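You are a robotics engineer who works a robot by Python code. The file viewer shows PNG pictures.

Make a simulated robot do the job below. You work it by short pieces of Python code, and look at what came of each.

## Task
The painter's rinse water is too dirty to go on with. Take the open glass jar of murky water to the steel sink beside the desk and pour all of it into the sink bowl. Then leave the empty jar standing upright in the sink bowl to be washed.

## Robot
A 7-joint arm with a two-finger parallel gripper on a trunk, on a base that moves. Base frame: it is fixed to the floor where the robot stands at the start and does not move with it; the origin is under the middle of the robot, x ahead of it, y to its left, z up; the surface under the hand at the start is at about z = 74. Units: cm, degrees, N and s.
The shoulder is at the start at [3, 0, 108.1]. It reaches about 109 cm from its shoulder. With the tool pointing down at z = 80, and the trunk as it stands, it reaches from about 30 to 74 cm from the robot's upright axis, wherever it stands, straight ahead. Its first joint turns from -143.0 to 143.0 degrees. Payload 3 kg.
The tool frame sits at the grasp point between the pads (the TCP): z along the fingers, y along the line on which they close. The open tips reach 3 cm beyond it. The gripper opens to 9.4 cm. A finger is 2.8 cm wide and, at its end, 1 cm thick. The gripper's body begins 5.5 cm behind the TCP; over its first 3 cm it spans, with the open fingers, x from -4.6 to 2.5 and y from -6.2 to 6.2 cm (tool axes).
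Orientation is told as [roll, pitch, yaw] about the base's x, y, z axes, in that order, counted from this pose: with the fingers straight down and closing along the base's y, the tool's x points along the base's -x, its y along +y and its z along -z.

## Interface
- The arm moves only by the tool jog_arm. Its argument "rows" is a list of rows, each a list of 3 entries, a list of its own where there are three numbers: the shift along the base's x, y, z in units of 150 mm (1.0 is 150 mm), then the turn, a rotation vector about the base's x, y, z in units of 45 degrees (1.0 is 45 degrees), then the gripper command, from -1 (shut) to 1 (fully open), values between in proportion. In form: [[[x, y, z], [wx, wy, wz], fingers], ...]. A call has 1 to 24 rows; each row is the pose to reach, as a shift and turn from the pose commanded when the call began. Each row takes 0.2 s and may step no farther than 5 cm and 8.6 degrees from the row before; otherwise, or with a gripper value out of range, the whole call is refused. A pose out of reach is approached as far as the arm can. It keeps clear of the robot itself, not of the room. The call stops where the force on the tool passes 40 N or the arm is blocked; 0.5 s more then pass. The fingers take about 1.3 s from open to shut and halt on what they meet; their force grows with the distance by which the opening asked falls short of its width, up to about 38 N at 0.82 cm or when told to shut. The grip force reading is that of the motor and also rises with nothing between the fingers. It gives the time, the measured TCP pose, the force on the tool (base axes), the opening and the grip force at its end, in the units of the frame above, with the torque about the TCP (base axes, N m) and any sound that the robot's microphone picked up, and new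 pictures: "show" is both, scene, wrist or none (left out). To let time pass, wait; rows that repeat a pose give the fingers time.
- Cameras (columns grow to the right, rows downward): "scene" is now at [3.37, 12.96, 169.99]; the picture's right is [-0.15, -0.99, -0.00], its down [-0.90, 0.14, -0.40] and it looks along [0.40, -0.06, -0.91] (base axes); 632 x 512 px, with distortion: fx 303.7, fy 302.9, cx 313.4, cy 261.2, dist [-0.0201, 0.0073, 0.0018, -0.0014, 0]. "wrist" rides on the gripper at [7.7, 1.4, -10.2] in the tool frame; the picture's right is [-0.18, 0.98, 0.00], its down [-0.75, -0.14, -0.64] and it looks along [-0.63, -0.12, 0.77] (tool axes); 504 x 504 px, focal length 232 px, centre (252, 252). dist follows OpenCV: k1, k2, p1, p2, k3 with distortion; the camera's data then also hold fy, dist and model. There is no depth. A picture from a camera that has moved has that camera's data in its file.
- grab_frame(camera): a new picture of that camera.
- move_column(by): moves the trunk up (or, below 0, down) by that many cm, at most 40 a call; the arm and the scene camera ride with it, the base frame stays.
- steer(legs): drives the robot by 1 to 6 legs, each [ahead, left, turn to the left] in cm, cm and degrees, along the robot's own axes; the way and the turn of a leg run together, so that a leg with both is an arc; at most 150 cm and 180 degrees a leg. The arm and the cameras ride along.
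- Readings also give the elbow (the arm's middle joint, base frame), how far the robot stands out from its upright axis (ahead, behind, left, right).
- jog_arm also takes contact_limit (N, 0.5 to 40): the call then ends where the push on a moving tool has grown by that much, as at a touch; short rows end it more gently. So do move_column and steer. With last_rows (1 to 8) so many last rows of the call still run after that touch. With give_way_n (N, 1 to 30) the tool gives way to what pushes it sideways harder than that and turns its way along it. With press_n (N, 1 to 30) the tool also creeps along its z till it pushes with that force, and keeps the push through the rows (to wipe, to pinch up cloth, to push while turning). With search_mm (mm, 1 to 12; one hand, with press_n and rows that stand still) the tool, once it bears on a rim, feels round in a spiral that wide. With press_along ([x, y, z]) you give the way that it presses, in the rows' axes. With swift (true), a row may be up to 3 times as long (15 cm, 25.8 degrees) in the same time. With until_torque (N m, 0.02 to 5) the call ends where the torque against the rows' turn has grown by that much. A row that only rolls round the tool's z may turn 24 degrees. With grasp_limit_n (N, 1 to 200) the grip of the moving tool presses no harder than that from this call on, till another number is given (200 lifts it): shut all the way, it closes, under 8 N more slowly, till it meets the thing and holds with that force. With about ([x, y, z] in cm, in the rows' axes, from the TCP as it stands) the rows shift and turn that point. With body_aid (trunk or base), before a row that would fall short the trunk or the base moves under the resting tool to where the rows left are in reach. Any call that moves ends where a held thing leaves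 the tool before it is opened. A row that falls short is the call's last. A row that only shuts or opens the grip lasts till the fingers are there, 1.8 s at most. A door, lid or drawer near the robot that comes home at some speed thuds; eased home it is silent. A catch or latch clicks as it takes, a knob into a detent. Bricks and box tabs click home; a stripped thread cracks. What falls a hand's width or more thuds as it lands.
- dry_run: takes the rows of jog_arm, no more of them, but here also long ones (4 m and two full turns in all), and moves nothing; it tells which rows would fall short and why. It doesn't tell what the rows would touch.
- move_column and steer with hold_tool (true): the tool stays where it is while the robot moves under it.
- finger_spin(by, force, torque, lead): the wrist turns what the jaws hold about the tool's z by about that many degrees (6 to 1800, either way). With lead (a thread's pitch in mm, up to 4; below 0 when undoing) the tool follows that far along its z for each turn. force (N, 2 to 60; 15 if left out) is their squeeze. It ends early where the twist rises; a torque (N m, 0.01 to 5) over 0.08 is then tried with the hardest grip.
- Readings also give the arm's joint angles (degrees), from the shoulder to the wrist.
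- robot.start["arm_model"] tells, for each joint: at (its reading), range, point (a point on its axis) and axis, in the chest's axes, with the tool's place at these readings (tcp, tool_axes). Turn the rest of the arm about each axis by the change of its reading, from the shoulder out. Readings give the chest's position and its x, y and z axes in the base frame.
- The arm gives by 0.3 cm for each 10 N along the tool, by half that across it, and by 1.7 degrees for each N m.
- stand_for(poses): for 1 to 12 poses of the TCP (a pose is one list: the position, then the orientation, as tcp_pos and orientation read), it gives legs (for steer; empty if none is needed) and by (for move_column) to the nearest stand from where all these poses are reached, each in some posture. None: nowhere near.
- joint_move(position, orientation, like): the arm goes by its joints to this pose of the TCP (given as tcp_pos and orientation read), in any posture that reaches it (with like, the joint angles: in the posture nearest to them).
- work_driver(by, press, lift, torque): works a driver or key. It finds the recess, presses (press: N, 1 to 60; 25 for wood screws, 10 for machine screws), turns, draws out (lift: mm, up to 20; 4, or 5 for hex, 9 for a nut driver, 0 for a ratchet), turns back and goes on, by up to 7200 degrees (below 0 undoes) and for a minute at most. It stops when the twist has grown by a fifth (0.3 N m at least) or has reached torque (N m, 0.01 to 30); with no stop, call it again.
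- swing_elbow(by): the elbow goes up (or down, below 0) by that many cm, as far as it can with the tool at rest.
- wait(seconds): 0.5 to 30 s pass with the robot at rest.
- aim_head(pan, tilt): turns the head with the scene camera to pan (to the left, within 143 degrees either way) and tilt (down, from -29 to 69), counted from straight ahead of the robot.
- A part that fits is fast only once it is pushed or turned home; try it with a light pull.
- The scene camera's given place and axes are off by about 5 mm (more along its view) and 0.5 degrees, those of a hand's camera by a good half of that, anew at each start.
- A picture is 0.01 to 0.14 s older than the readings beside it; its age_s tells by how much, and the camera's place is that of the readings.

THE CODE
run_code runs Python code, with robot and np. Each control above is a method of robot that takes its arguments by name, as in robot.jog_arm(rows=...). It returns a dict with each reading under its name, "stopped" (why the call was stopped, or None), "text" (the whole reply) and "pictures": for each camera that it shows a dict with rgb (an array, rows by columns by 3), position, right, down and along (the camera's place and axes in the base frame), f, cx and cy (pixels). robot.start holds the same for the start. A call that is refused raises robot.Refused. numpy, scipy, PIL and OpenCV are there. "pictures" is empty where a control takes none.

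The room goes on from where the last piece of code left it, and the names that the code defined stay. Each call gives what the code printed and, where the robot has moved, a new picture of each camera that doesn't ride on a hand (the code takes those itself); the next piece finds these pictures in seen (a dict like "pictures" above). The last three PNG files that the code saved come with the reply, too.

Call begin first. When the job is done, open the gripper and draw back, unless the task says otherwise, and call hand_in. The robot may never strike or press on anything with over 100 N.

Request:
begin()

```text
The code runs in /workdir/runs/start0.
t: 0.0
tcp_pos: [47.73, -20.84, 111.88]
orientation: [0.0, 0.1, 0.0]
force: [0.4, 0.1, 0.4]
wrist_torque: [-0.01, 0.03, 0.01]
finger_gap: 9.42
grip_force: 0.1
joint angles: [27.6, 9.9, -3.1, 24.2, 6.8, 17.8, -28.5]
elbow: [32.99, -12.95, 151.47]
trunk travel left (down, up): [-17.3, 21.7]
robot x, y, heading: [0.03, 0.13, -0.1]
stands out: [54.3, 26.5, 23.5, 27.0]
chest position: [0.16, -0.09, 116.53]
chest axes: [[1.0, 0.0, -0.0021], [0.0, 1.0, 0.0007], [0.0021, -0.0007, 1.0]]
head pan, tilt: [-8.6, 66.0]
at 0 s; pictures: scene
```

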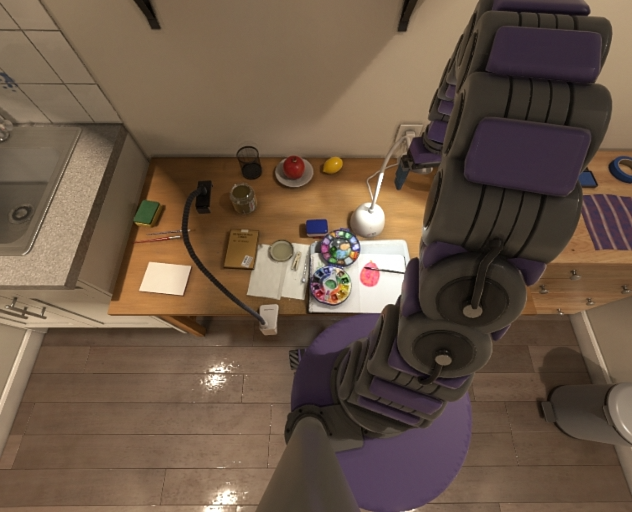

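```python
import numpy as np, cv2, json
from PIL import Image
s=robot.start
for k,v in s.items():
    if k not in('pictures','text'): print(k,v)
print({k:{a:b for a,b in v.items() if a!='rgb'} for k,v in s['pictures'].items()})
def save(p,name,box=None,z=1):
    im=Image.fromarray(p['rgb'])
    if box: im=im.crop(box)
    im=im.resize((int(im.width*z),int(im.height*z)),Image.LANCZOS); im.save(name)
r=robot.grab_frame(camera='scene'); print(r.keys()); P0=r['pictures']['scene']
save(P0,'a.png',(100,110,440,350),4)
r=robot.grab_frame(camera='wrist'); W0=r['pictures']['wrist']; save(W0,'b.png',None,2)
print({a:b for a,b in W0.items() if a!='rgb'})
```

```text
stopped None
t 0.0
tcp_pos [47.73, -20.84, 111.88]
orientation [0.0, 0.1, 0.0]
force [0.4, 0.1, 0.4]
wrist_torque [-0.01, 0.03, 0.01]
finger_gap 9.42
grip_force 0.1
joint angles [27.6, 9.9, -3.1, 24.2, 6.8, 17.8, -28.5]
elbow [32.99, -12.95, 151.47]
trunk travel left (down, up) [-17.3, 21.7]
robot x, y, heading [0.03, 0.13, -0.1]
stands out [54.3, 26.5, 23.5, 27.0]
chest position [0.16, -0.09, 116.53]
chest axes [[1.0, 0.0, -0.0021], [0.0, 1.0, 0.0007], [0.0021, -0.0007, 1.0]]
head pan, tilt [-8.6, 66.0]
arm_model {'at': [27.57, 9.94, -3.12, 24.17, 6.76, 17.82, -28.48], 'range': [[-141.0, 141.0], [-24.0, 37.0], [-36.0, 36.0], [-17.0, 37.0], [-164.0, 164.0], [-39.0, 39.0], [-172.0, 172.0]], 'point': [[2.78, 0.08, -8.41], [5.83, -1.53, 13.23], [11.99, -4.33, 25.06], [32.62, -12.7, 34.87], [37.45, -15.31, 30.83], [47.13, -20.55, 15.21], [47.15, -20.56, 9.21]], 'axis': [[0.0021, -0.0007, -1.0], [1.3885, 2.6593, 0.001], [1.54, -0.8037, -0.9912], [1.6495, 3.6246, -0.3763], [0.7081, -0.3838, -0.5927], [1.431, 2.6367, 0.0023], [0.0034, -0.001, -1.0]], 'slides': [False, False, False, False, False, False, False], 'tcp': [47.19,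 -20.57, -4.29], 'tool_axes': [[-1.0, 0.0001, -0.0034], [0.0001, 1.0, -0.001], [0.0034, -0.001, -1.0]]}
{'scene': {'position': array([  3.37,  12.96, 169.99]), 'right': array([-1.499e-01, -9.887e-01, -4.000e-04]), 'down': array([-0.9041,  0.1372, -0.4048]), 'along': array([ 0.4002, -0.0603, -0.9144]), 'f': 303.7, 'cx': 313.4, 'cy': 261.2, 'fy': 302.9, 'dist': array([-0.0201,  0.0073,  0.0018, -0.0014,  0.    ]), 'model': 'radial', 'age_s': 0.049}, 'wrist': {'position': array([ 39.88, -19.35, 122.07]), 'right': array([ 1.855e-01,  9.827e-01, -3.000e-04]), 'down': array([ 0.7543, -0.1422,  0.641 ]), 'along': array([ 0.6298, -0.1191, -0.7675]), 'f': 232.1, 'cx': 252.0, 'cy': 252.0, 'age_s': 0.03}}
dict_keys(['stopped', 'text', 'taken', 'pictures'])
{'position': array([ 39.88, -19.35, 122.07]), 'right': array([ 1.855e-01,  9.827e-01, -3.000e-04]), 'down': array([ 0.7543, -0.1422,  0.641 ]), 'along': array([ 0.6298, -0.1191, -0.7675]), 'f': 232.1, 'cx': 252.0, 'cy': 252.0, 'age_s': 0.03}
at 0 s; pictures: a.png, b.png
```

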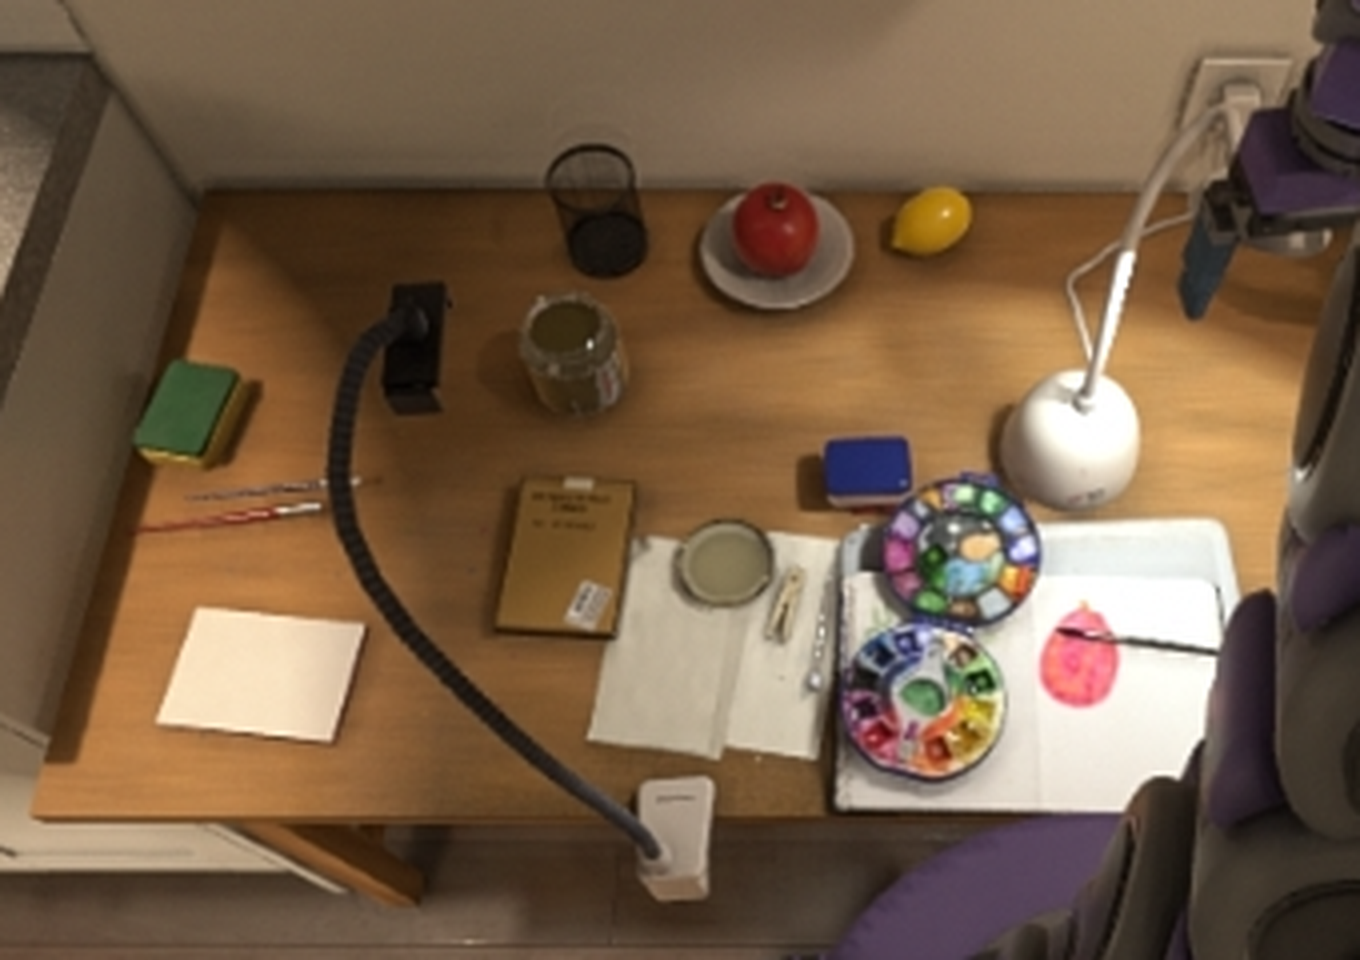

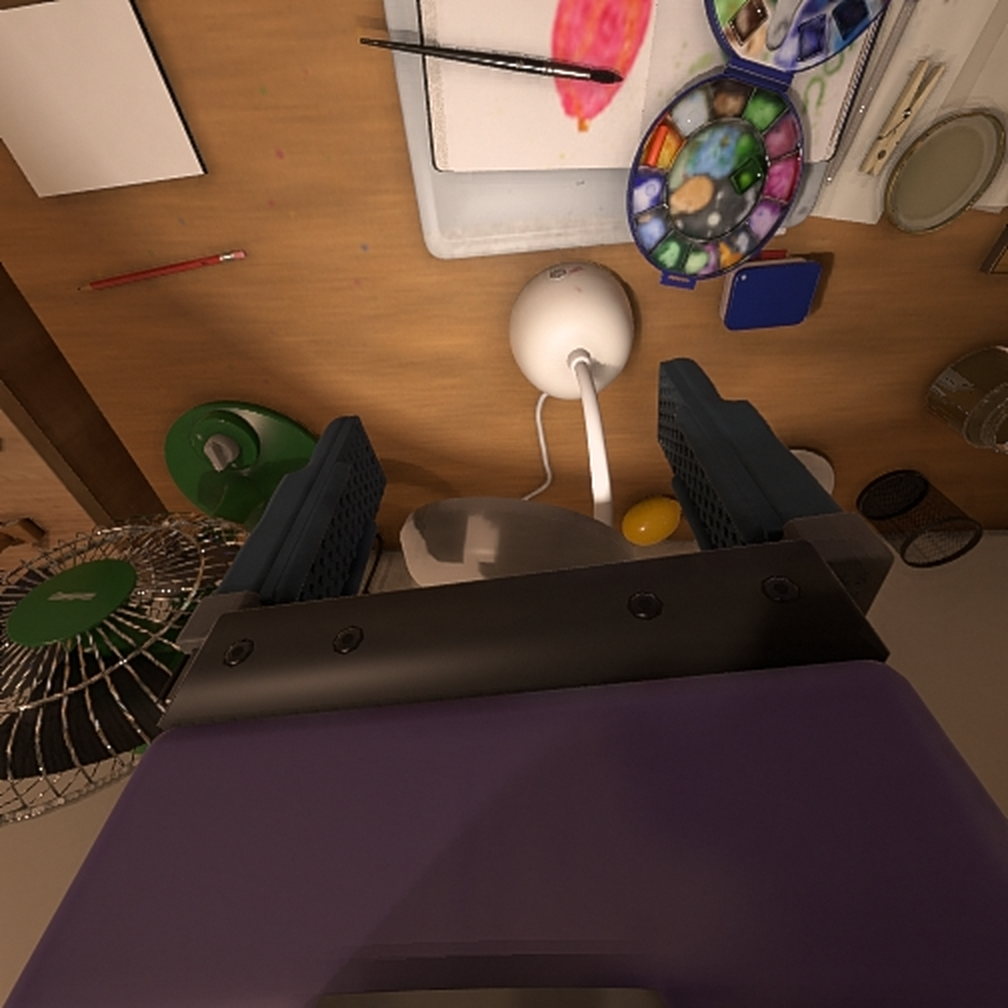

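```python
def ray(p,u,v):
    if 'dist' in p:
        K=np.array([[p['f'],0,p['cx']],[0,p.get('fy',p['f']),p['cy']],[0,0,1]])
        x,y=cv2.undistortPoints(np.array([[[u,v]]],float),K,np.array(p['dist']))[0,0]
    else: x,y=(u-p['cx'])/p['f'],(v-p['cy'])/p['f']
    d=np.array(p['along'])+x*np.array(p['right'])+y*np.array(p['down'])
    return np.array(p['position'],float),d/np.linalg.norm(d)
def onz(p,u,v,z):
    o,d=ray(p,u,v); return o+d*(z-o[2])/d[2]
def proj(p,X):
    X=np.atleast_2d(np.array(X,float))-p['position']
    c=np.stack([X@p['right'],X@p['down'],X@p['along']],1)
    K=np.array([[p['f'],0,p['cx']],[0,p.get('fy',p['f']),p['cy']],[0,0,1]])
    return cv2.projectPoints(c,np.zeros(3),np.zeros(3),K,np.array(p.get('dist',np.zeros(5)),float))[0][:,0]
def tri(*obs):
    A=np.zeros((3,3));b=np.zeros(3);L=[]
    for p,u,v in obs:
        o,d=ray(p,u,v);M=np.eye(3)-np.outer(d,d);A+=M;b+=M@o;L.append((o,M))
    X=np.linalg.solve(A,b); return X.round(2),[round(float(np.linalg.norm(M@(X-o))),2) for o,M in L]
np.set_printoptions(suppress=True,precision=2)
for n,(u,v) in dict(jarbase=(585,385),deskFL=(33,817),deskBL=(205,190),deskF=(800,815),pen=(607,245),clamp=(675,830)).items():
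    print(n,onz(P0,100+u/4,110+v/4,74))
r=robot.aim_head(pan=50,tilt=50); P1=r['pictures']['scene']; save(P1,'a.png',None,2)
r=robot.aim_head(pan=110,tilt=45); P2=r['pictures']['scene']; save(P2,'b.png',None,1.5)
r=robot.aim_head(pan=25,tilt=25); P3=r['pictures']['scene']; save(P3,'c.png',None,2)
```

```text
jarbase [71.63 28.21 74.  ]
deskFL [36.84 74.81 74.  ]
deskBL [101.67  65.42  74.  ]
deskF [27.75 13.65 74.  ]
pen [88.06 25.05 74.  ]
clamp [28.04 23.68 74.  ]
at 5 s; pictures: scene, a.png, b.png, c.png
```

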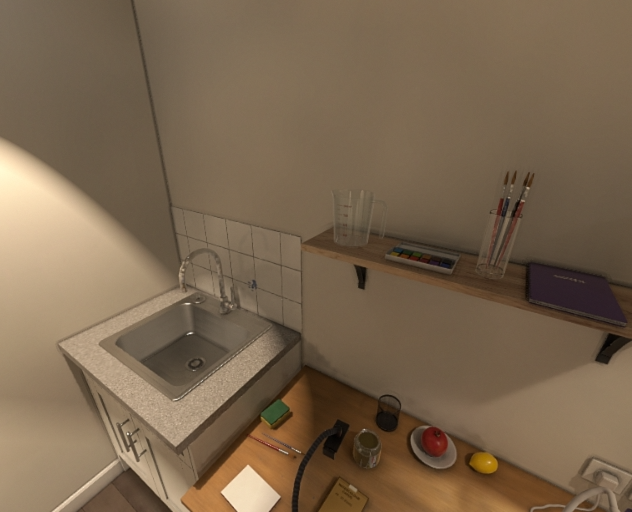

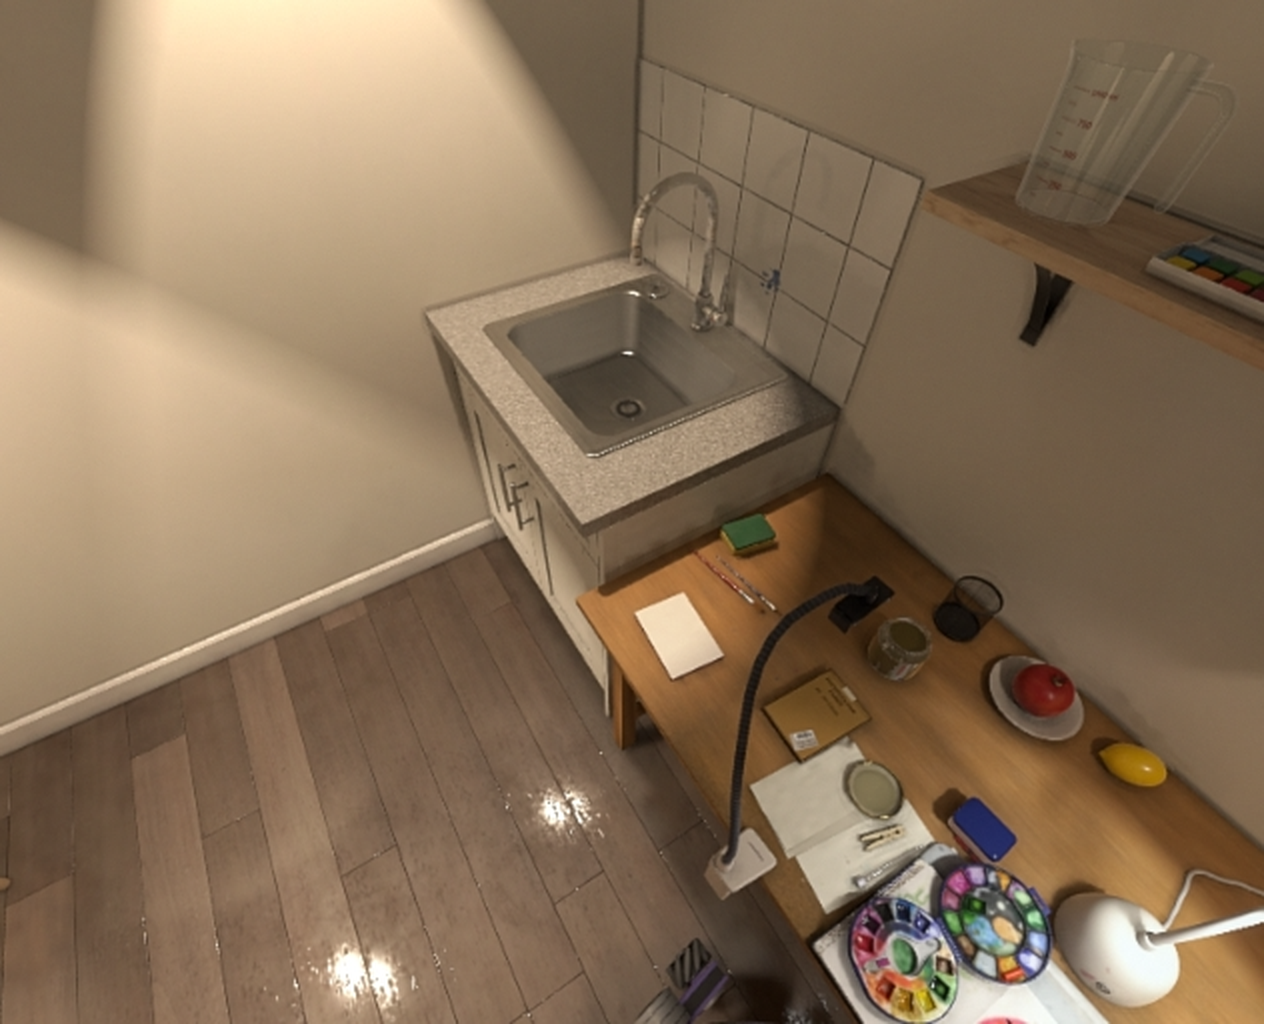

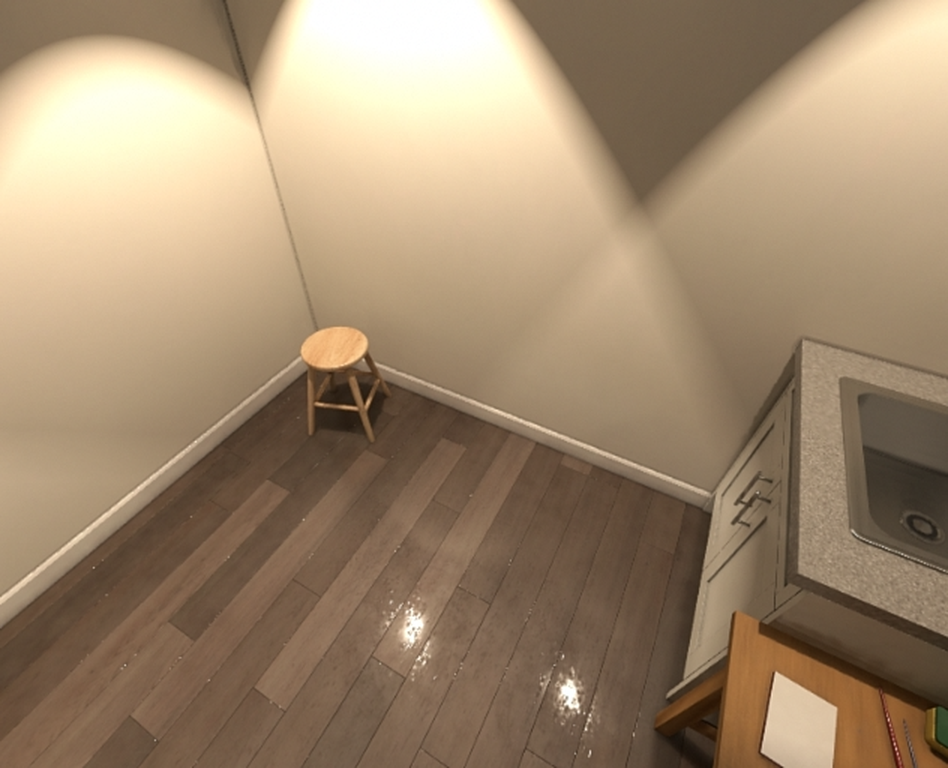

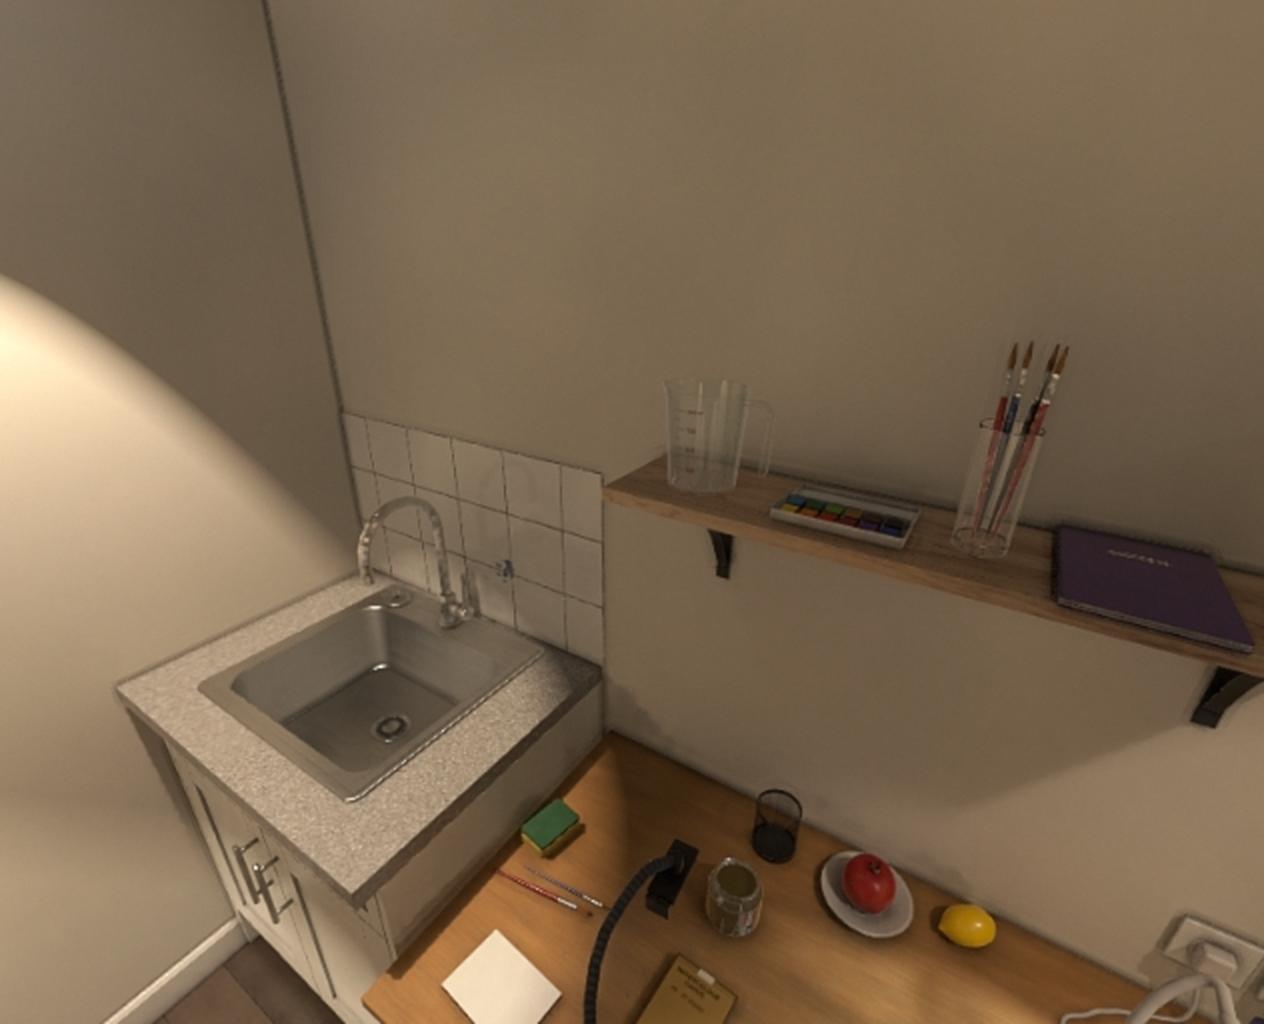

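```python
def show(r,keys=('stopped','t','tcp_pos','orientation','force','wrist_torque','finger_gap','grip_force','joint angles','elbow','trunk travel left (down, up)','robot x, y, heading','stands out')):
    print({k:r.get(k) for k in keys if k in r})
    extra=[k for k in r if k not in keys and k not in('text','pictures','chest position','chest axes','head pan, tilt')]
    if extra: print({k:r[k] for k in extra})
r=robot.aim_head(pan=10,tilt=55); A0=r['pictures']['scene']; save(A0,'a.png',None,2)
r=robot.move_column(by=18); show(r)
r=robot.aim_head(pan=10,tilt=55); A1=r['pictures']['scene']; save(A1,'b.png',None,2)
W1=robot.grab_frame(camera='wrist')['pictures']['wrist']; save(W1,'c.png',None,2)
for p in (A0,A1,P1,P2,P3): print(p['position'])
```

```text
{'stopped': None, 't': 9.5, 'tcp_pos': [47.64, -20.83, 129.87], 'orientation': [0.1, 0.2, 0.0], 'force': [-0.3, 0.4, 0.7], 'wrist_torque': [-0.01, 0.02, -0.03], 'finger_gap': 9.42, 'grip_force': 0.1, 'joint angles': [27.7, 9.9, -3.2, 24.1, 7.0, 17.9, -28.6], 'elbow': [33.12, -12.62, 169.32], 'trunk travel left (down, up)': [-35.3, 3.7], 'robot x, y, heading': [0.03, 0.13, -0.1], 'stands out': [54.3, 26.5, 23.5, 27.1]}
[  4.66  15.16 171.29]
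[  4.7   15.15 189.15]
[  2.46  19.95 171.96]
[ -5.51  21.76 172.69]
[  6.02  17.9  175.84]
at 11 s; pictures: scene, a.png, b.png, c.png
```

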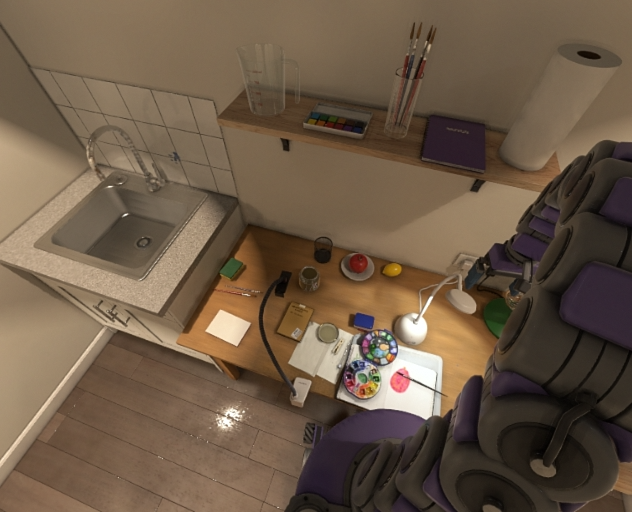

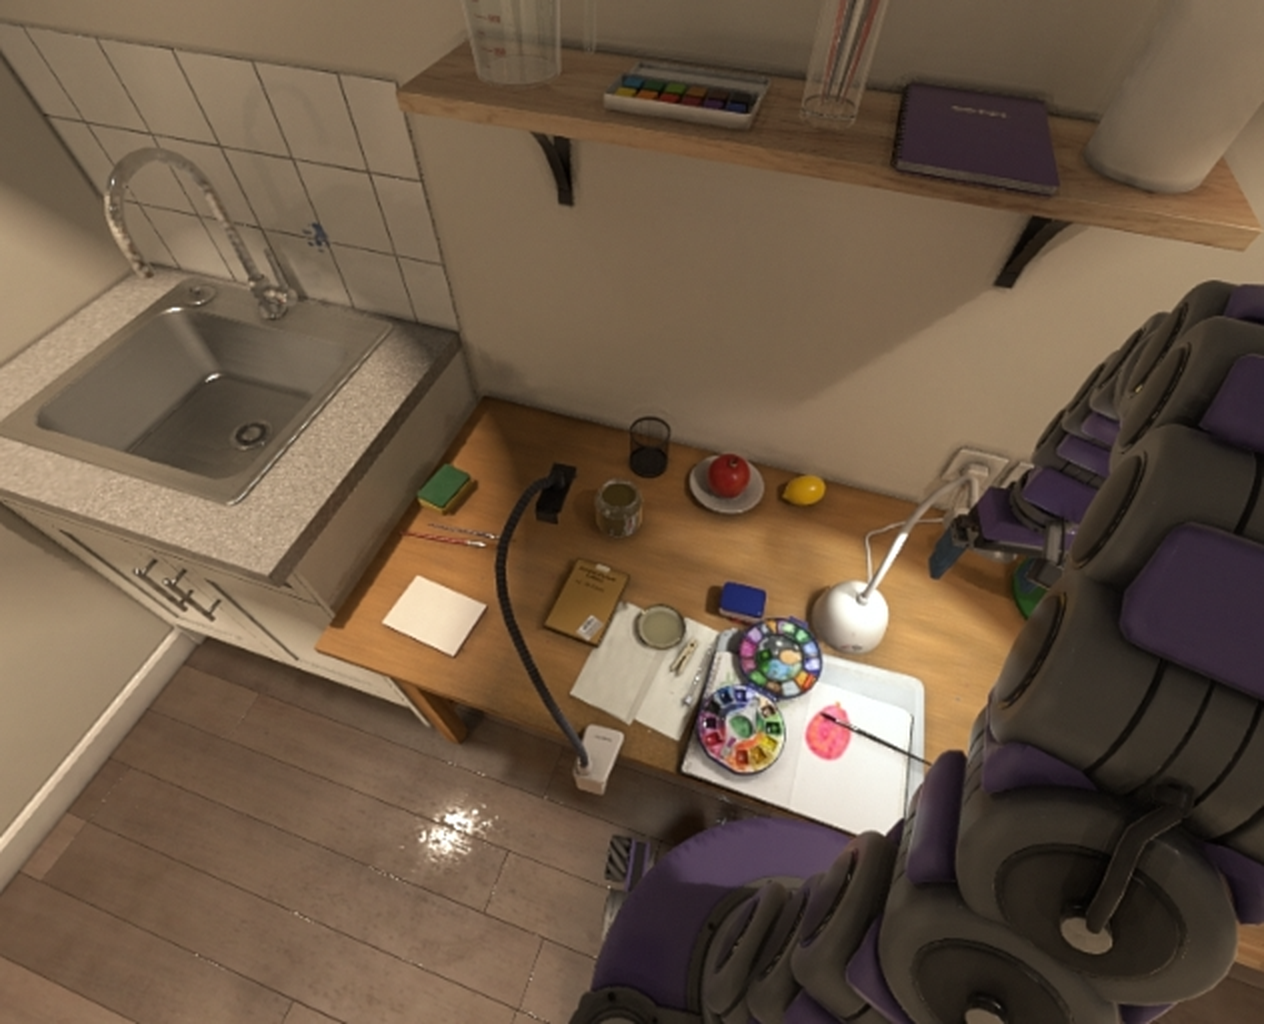

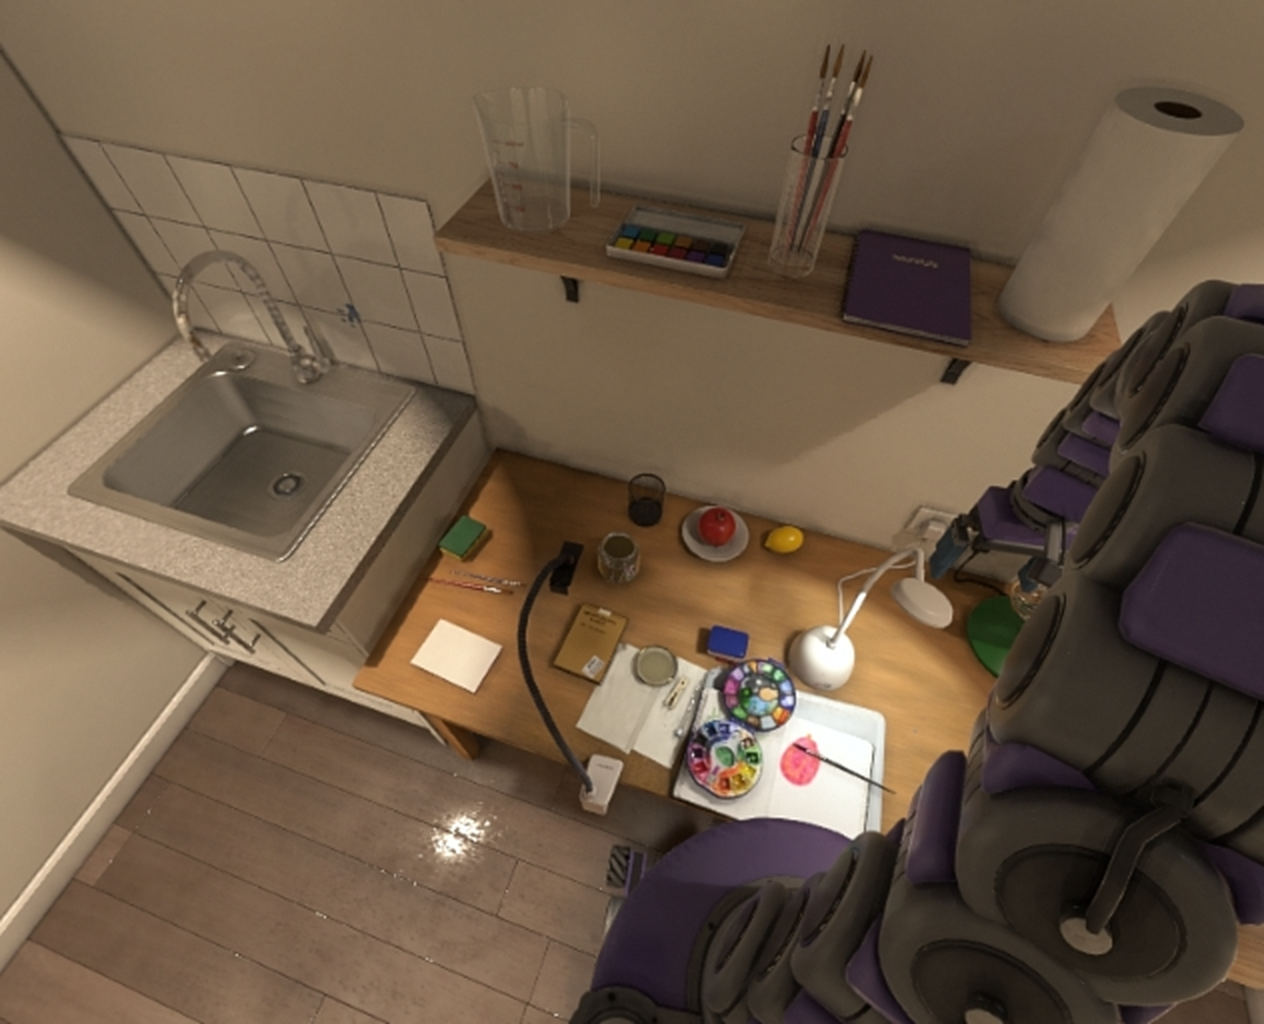

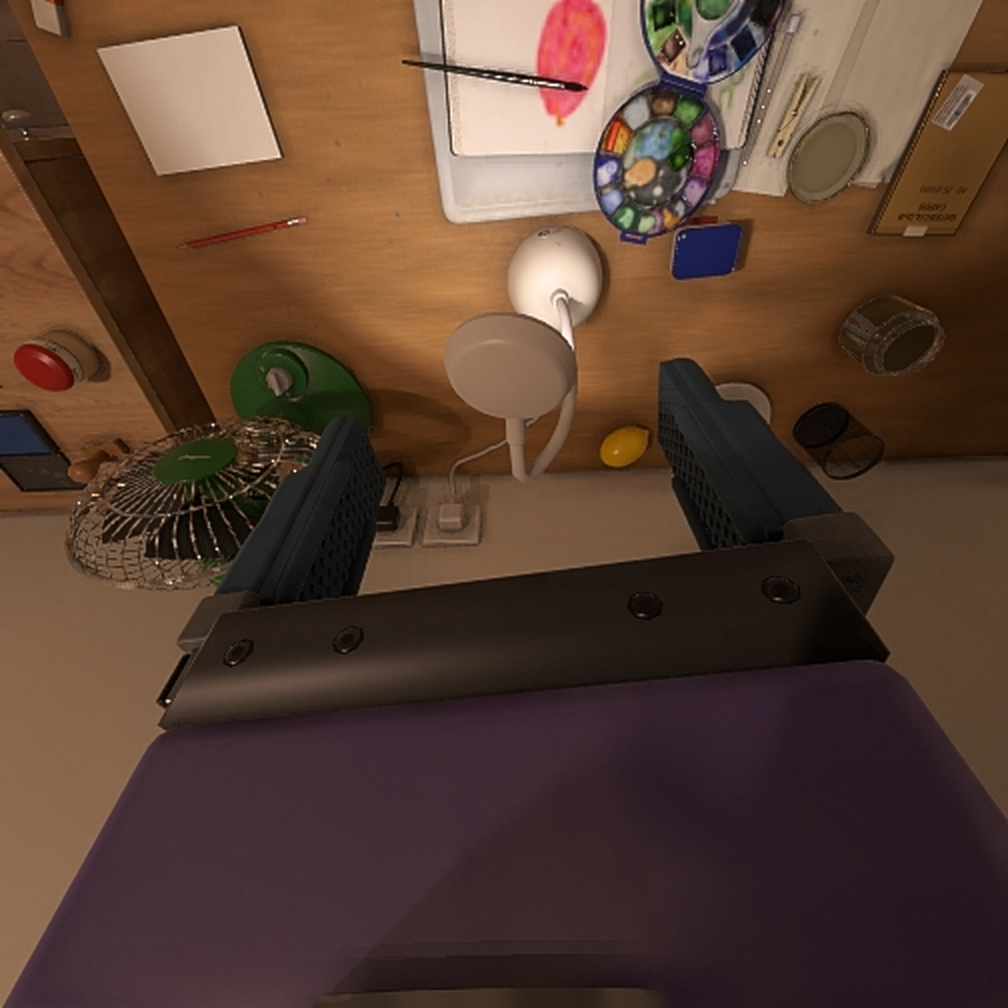

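```python
from scipy.spatial.transform import Rotation as Rot
TH=-8.5
RR=Rot.from_euler('z',TH,degrees=True).as_matrix()
def room(X): return (np.array(X)@RR).round(1)
def base(X): return RR@np.array(X,float)
pts=dict(holderfar=((576,468),(583,545)),holdernear=((558,523),(568,594)),holderjoint=((557,479),(568,557)),
shelfL=((398,94),(435,236)),shelfLb=((470,42),(491,180)),counterFR=((270,575),(315,626)),counterBR=((459,333),(475,396)),
drain=((251,434),(286,485)),sinkFR=((232,503),(278,561)),sinkBR=((392,324),(416,387)),tapend=((143,272),(204,355)),taptop=((155,155),(222,257)),tapbase=((272,312),(308,375)),
deskFL=((316,649),(354,686)),deskBL=((484,396),(497,448)),jartop=((620,495),(620,547)),pentop=((650,432),(647,488)),clamp=((583,762),(591,790)),botcorner=((213,377),(252,428)),pomtop=((733,462),(719,516)))
for n,(a,b) in pts.items():
    X,e=tri((A0,a[0]/2,a[1]/2),(A1,b[0]/2,b[1]/2)); print(n,X,room(X),e)
X,e=tri((A1,922/2,602/2),(W1,510/2,365/2));print('lamphead',X,room(X),e)
X,e=tri((A1,620/2,547/2),(W1,908/2,350/2));print('jartop',X,room(X),e)
X,e=tri((A1,920/2,548/2),(W1,525/2,478/2));print('lamptop',X,room(X),e)
```

```text
holderfar [ 52.1   30.12 112.57] [ 47.1  37.5 112.6] [0.09, 0.09]
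holdernear [ 44.22  30.66 111.42] [ 39.2  36.9 111.4] [0.11, 0.11]
holderjoint [ 48.63  31.52 114.3 ] [ 43.4  38.4 114.3] [0.04, 0.04]
shelfL [ 81.86  56.5  141.88] [ 72.6  68.  141.9] [0.07, 0.07]
shelfLb [ 97.42  52.71 142.71] [ 88.6  66.5 142.7] [0.22, 0.22]
counterFR [41.71 78.85 88.58] [29.6 84.1 88.6] [0.22, 0.22]
counterBR [102.54  68.36  89.76] [91.3 82.8 89.8] [0.13, 0.13]
drain [ 81.35 113.25  73.02] [ 63.7 124.   73. ] [0.2, 0.2]
sinkFR [52.51 90.8  90.5 ] [38.5 97.6 90.5] [0.35, 0.35]
sinkBR [102.62  83.01  90.19] [89.2 97.3 90.2] [0.04, 0.04]
tapend [ 82.38 111.82 112.33] [ 64.9 122.8 112.3] [0.12, 0.12]
taptop [ 92.71 105.88 127.05] [ 76.  118.4 127. ] [0.47, 0.47]
tapbase [101.76 109.94  90.67] [ 84.4 123.8  90.7] [0.1, 0.1]
deskFL [36.29 74.8  73.95] [24.8 79.3 74. ] [0.04, 0.04]
deskBL [101.38  65.73  73.33] [90.6 80.  73.3] [0.05, 0.05]
jartop [71.82 28.4  82.03] [66.8 38.7 82. ] [0.08, 0.08]
pentop [87.14 25.14 83.52] [82.5 37.7 83.5] [0.06, 0.06]
clamp [23.13 24.22 87.83] [19.3 27.4 87.8] [0.1, 0.1]
botcorner [ 97.37 131.91  73.  ] [ 76.8 144.9  73. ] [0.21, 0.21]
pomtop [82.28  8.63 83.46] [80.1 20.7 83.5] [0.23, 0.23]
lamphead [ 53.79 -21.35 107.6 ] [ 56.4 -13.2 107.6] [0.17, 0.17]
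jartop [72.98 28.72 79.97] [67.9 39.2 80. ] [0.1, 0.1]
lamptop [ 63.81 -21.92 107.73] [ 66.3 -12.2 107.7] [0.01, 0.01]
at 11 s; pictures: none, as the robot has not moved
```

```python
R0=np.diag([-1.,1,-1])
def Rof(o): return Rot.from_euler('xyz',o,degrees=True).as_matrix()@R0
def oof(R): return Rot.from_matrix(R@R0.T).as_euler('xyz',degrees=True)
def state():
    return robot.wait(seconds=0.5)
S=state()
def row_to(S,pos,R,g):
    dp=(np.array(pos)-np.array(S['tcp_pos']))/15
    w=Rot.from_matrix(R@Rof(S['orientation']).T).as_rotvec(degrees=True)/45
    return [dp.tolist(),w.tolist(),g]
for el in (30,45):
  for yaw in (22,32,42):
    o=[0,-(90-el),yaw]
    d=robot.dry_run(rows=[row_to(S,[71.5,28,79.5],Rof(o),1)])
    print(el,yaw,d['text'])
    print(robot.stand_for(poses=[[71.5,28,79.5]+o])['text'])
print(d)
```

```text
30 22 would fall short: row 1 (row 1: joint 2 at its end (1 is at the shoulder); short by 6.6 cm and 5.0 degrees; the last pose is in reach with the trunk moved by -10.0 cm; with body_aid the robot looks for a place from which the rows are in reach)
legs: []
by: -10.0
30 32 would fall short: row 1 (row 1: joint 2 at its end (1 is at the shoulder); short by 6.8 cm and 6.0 degrees; the last pose is in reach with the trunk moved by -10.0 cm; with body_aid the robot looks for a place from which the rows are in reach)
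legs: []
by: -10.0
30 42 would fall short: row 1 (row 1: joint 2 at its end (1 is at the shoulder); short by 7.4 cm and 7.0 degrees; the last pose is in reach with the trunk moved by -10.0 cm; with body_aid the robot looks for a place from which the rows are in reach)
legs: []
by: -10.0
45 22 would fall short: row 1 (row 1: joint 2 at its end (1 is at the shoulder); short by 4.8 cm and 3.0 degrees; the last pose is in reach with the trunk moved by -10.0 cm; with body_aid the robot looks for a place from which the rows are in reach)
legs: []
by: -10.0
45 32 would fall short: row 1 (row 1: joint 2 at its end (1 is at the shoulder); short by 5.0 cm and 4.0 degrees; the last pose is in reach with the trunk moved by -10.0 cm; with body_aid the robot looks for a place from which the rows are in reach)
legs: []
by: -10.0
45 42 would fall short: row 1 (row 1: joint 2 at its end (1 is at the shoulder); short by 5.6 cm and 4.0 degrees; the last pose is in reach with the trunk moved by -10.0 cm; with body_aid the robot looks for a place from which the rows are in reach)
legs: []
by: -10.0
{'stopped': None, 'text': 'would fall short: row 1 (row 1: joint 2 at its end (1 is at the shoulder); short by 5.6 cm and 4.0 degrees; the last pose is in reach with the trunk moved by -10.0 cm; with body_aid the robot looks for a place from which the rows are in reach)', 'would fall short': 'row 1 (row 1: joint 2 at its end (1 is at the shoulder); short by 5.6 cm and 4.0 degrees; the last pose is in reach with the trunk moved by -10.0 cm; with body_aid the robot looks for a place from which the rows are in reach)', 'pictures': {}}
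at 11 s; pictures: scene
```

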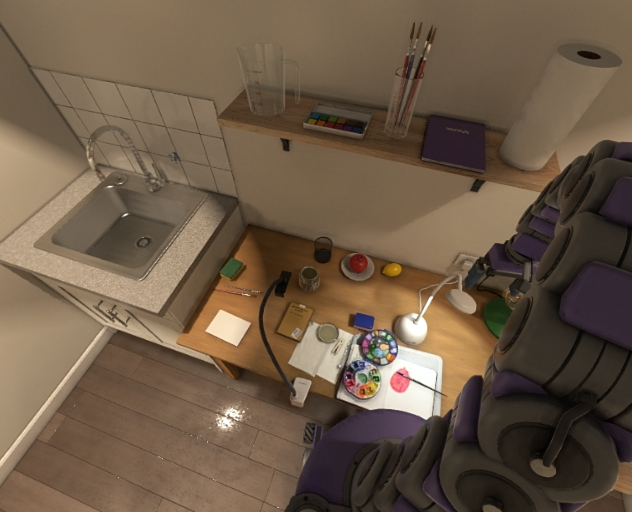

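```python
from scipy.spatial.transform import Slerp
LOG=[]
CMD=dict(g=1.0)
def upd(r):
    global S
    if 'tcp_pos' in r:
        S=r; LOG.append({k:r[k] for k in('tcp_pos','orientation','joint angles','elbow','chest position','chest axes')})
    return r
def path_rows(pos,R,g,step=2.0,ang=4.0,ease=True):
    p0=np.array(S['tcp_pos']);Rs=Rof(S['orientation'])
    dp=np.array(pos,float)-p0; w=Rot.from_matrix(R@Rs.T).as_rotvec(degrees=True)
    n=int(np.ceil(max(np.linalg.norm(dp)/step,np.linalg.norm(w)/ang,1)*(1.5 if ease else 1))); n=min(max(n,2),24)
    t=np.arange(1,n+1)/n
    if ease: t=3*t**2-2*t**3
    return [[(dp*k/15).tolist(),(w*k/45).tolist(),g] for k in t]
def go(pos,o=None,g=None,step=2.0,ang=4.0,dry=False,**kw):
    if g is not None and not dry: CMD['g']=g
    R=Rof(S['orientation']) if o is None else (o if np.ndim(o)==2 else Rof(o))
    rows=path_rows(pos,R,CMD['g'],step,ang)
    if dry: 
        d=robot.dry_run(rows=rows); print(d['text']); return d
    r=upd(robot.jog_arm(rows=rows,**kw)); show(r); return r
def pic(c): return robot.grab_frame(camera=c)['pictures'][c]
upd(state())
go([50,12,128],[0,0,25],dry=True)
go([50,12,128],[0,0,25],step=3)
W2=pic('wrist'); save(W2,'a.png',None,2)
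B0=pic('scene'); save(B0,'b.png',None,2)
for n,(u,v) in dict(FL=(100,472),BL=(215,372),BR=(372,412),FR=(270,545)).items(): print(n,room(onz(A1,u/2,v/2,90)))
```

```text
every row is in reach
{'stopped': None, 't': 16.0, 'tcp_pos': [49.87, 12.16, 128.09], 'orientation': [-0.2, 0.0, 24.7], 'force': [0.4, -0.5, 0.3], 'wrist_torque': [-0.02, -0.02, 0.03], 'finger_gap': 9.42, 'grip_force': 0.0, 'joint angles': [-8.3, 9.8, -8.2, 25.0, 18.2, 16.9, -20.0], 'elbow': [33.62, 11.06, 168.26], 'trunk travel left (down, up)': [-35.3, 3.7], 'robot x, y, heading': [0.04, 0.13, -0.1], 'stands out': [55.2, 26.5, 23.9, 23.5]}
{"joints allow a turn about the tool's z of": [210.0, -180.0]}
FL [ 45.1 148.6  90. ]
BL [ 78.9 146.8  90. ]
BR [ 78.9 102.8  90. ]
FR [ 41.  101.9  90. ]
at 16 s; pictures: scene, a.png, b.png
```

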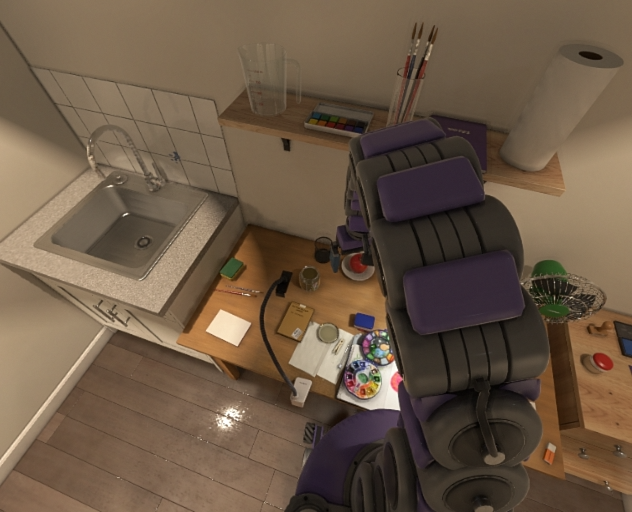

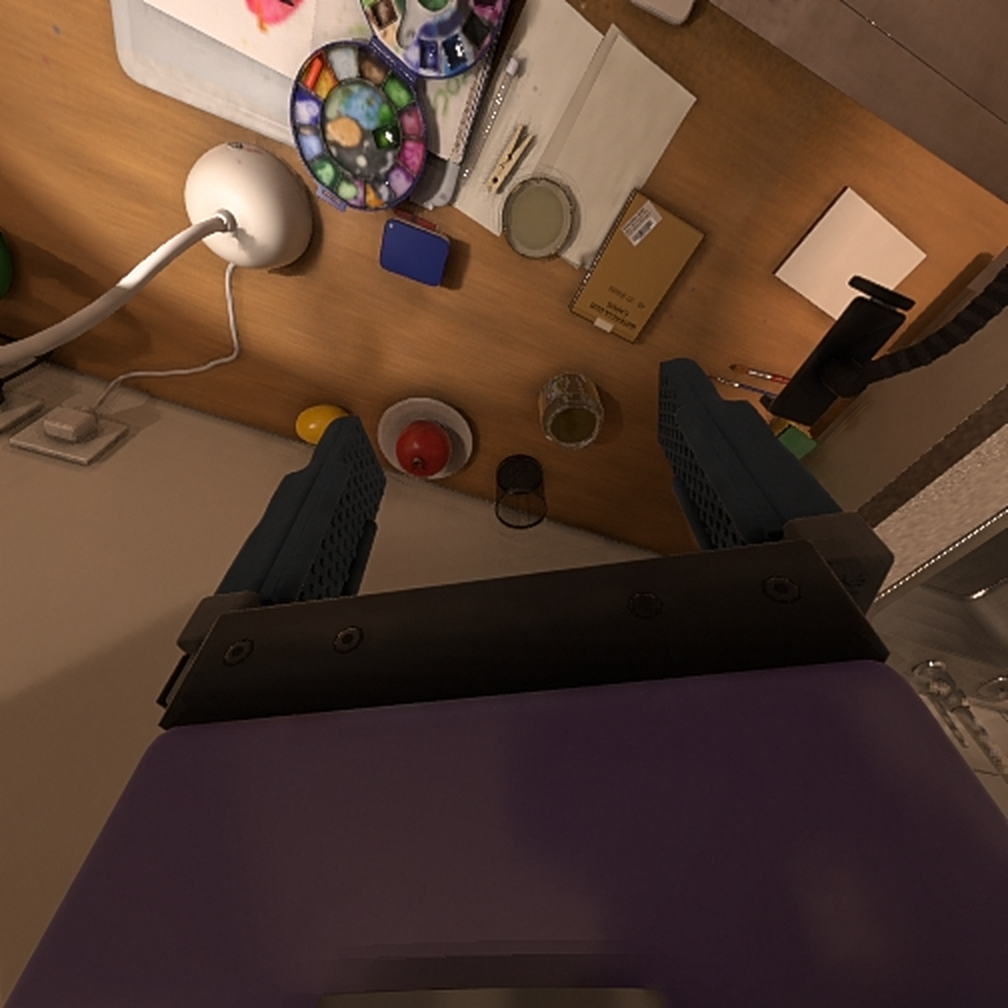

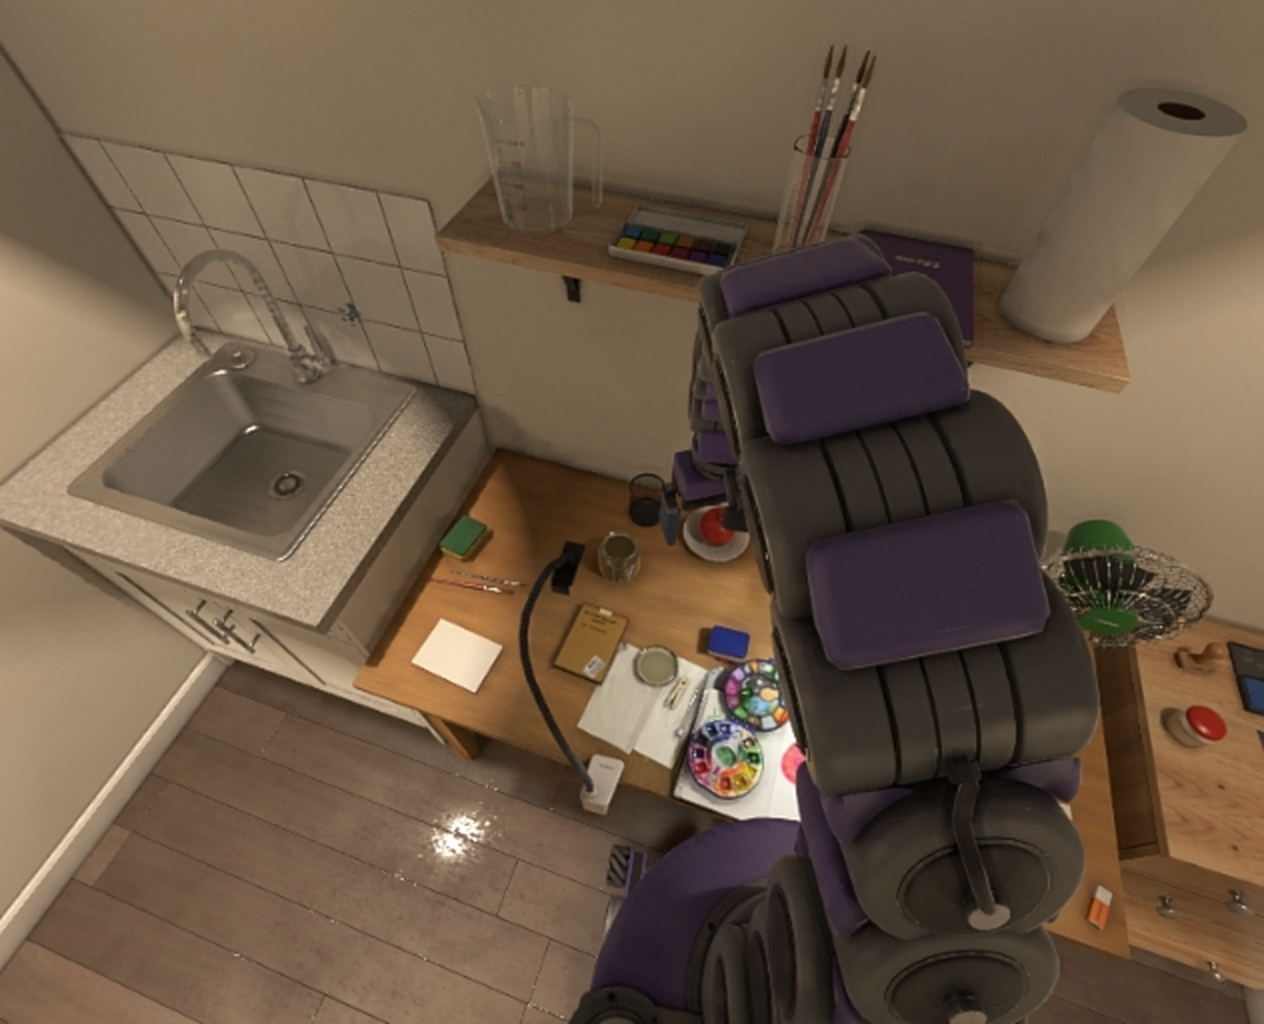

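```python
from scipy.optimize import least_squares
def Rx(a): return Rot.from_euler('x',a,degrees=True).as_matrix()
def Ry(a):
    a=np.radians(a);c,s=np.cos(a),np.sin(a);return np.array([[c,0,s],[0,1,0],[-s,0,c]])
def Rz(a):
    a=np.radians(a);c,s=np.cos(a),np.sin(a);return np.array([[c,-s,0],[s,c,0],[0,0,1]])
def Rx(a):
    a=np.radians(a);c,s=np.cos(a),np.sin(a);return np.array([[1,0,0],[0,c,-s],[0,s,c]])
def fk_chest(q):
    p=np.array([2.78,0.08,0.2]);R=Rz(-q[0]);P=[p.copy()]
    def adv(d):
        nonlocal p; p=p+R[:,2]*d; P.append(p.copy())
    for i in range(3): R=R@Ry(q[1]); adv(6.78)
    for i in range(2): R=R@Rx(q[2]); adv(6.8)
    for i in range(4): R=R@Ry(q[3]); adv(6.8)
    R=R@Rz(q[4]); adv(6.2)
    for i in range(2): R=R@Ry(q[5]); adv(6.78)
    R=R@Ry(q[5]); adv(6.0)
    R=R@Rz(q[6]); adv(6.75); adv(6.75)
    return np.array(P),R
am=robot.start['arm_model']
P,R=fk_chest(am['at']);print(P,R)
def fk(q,cp=None,ca=None):
    cp=np.array(S['chest position'] if cp is None else cp); ca=np.array(S['chest axes'] if ca is None else ca)
    P,R=fk_chest(q); return P@ca+cp, ca.T@R
for L in LOG:
    P,R=fk(L['joint angles'],L['chest position'],L['chest axes']); print(P[-1],L['tcp_pos'],oof(R),L['orientation'],P[8],L['elbow'])
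for n,a,b in [('hfar',(583,545),(765,398)),('hjoint',(568,557),(845,375)),('hnear',(568,594),(850,282)),('jartop',(620,547),(574,422)),('blue',(727,640),(413,252))]:
    X,e=tri((A1,a[0]/2,a[1]/2),(W2,b[0]/2,b[1]/2));print(n,X,room(X),e)
```

```text
[[  2.78   0.08   0.2 ]
 [  3.82  -0.46   6.88]
 [  5.86  -1.53  13.25]
 [  8.85  -3.09  19.14]
 [ 12.01  -4.32  25.03]
 [ 15.34  -5.22  30.89]
 [ 20.51  -7.16  34.86]
 [ 26.62  -9.8   36.23]
 [ 32.61 -12.68  34.77]
 [ 37.42 -15.28  30.73]
 [ 41.8  -17.66  27.04]
 [ 45.28 -19.55  21.54]
 [ 47.11 -20.54  15.09]
 [ 47.12 -20.54   9.09]
 [ 47.13 -20.54   2.34]
 [ 47.14 -20.55  -4.41]] [[-1.  0.  0.]
 [ 0.  1. -0.]
 [-0. -0. -1.]]
[ 47.5  -20.69 129.98] [47.66, -20.83, 129.9] [ 0.01 -0.14 -0.05] [0.1, 0.2, 0.0] [ 32.9  -12.77 169.1 ] [33.12, -12.62, 169.32]
[ 49.63  12.43 128.31] [49.87, 12.16, 128.09] [-0.32 -0.13 24.84] [-0.2, 0.0, 24.7] [ 33.7   11.26 168.1 ] [33.62, 11.06, 168.26]
hfar [ 52.08  30.11 111.46] [ 47.1  37.5 111.5] [0.63, 0.63]
hjoint [ 48.54  31.5  113.95] [ 43.4  38.3 114. ] [0.26, 0.26]
hnear [ 44.55  30.86 110.43] [ 39.5  37.1 110.4] [0.15, 0.15]
jartop [73.47 28.69 78.69] [68.4 39.2 78.7] [0.41, 0.41]
blue [56.5   3.67 78.48] [55.3 12.  78.5] [0.73, 0.73]
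at 16 s; pictures: none, as the robot has not moved
```

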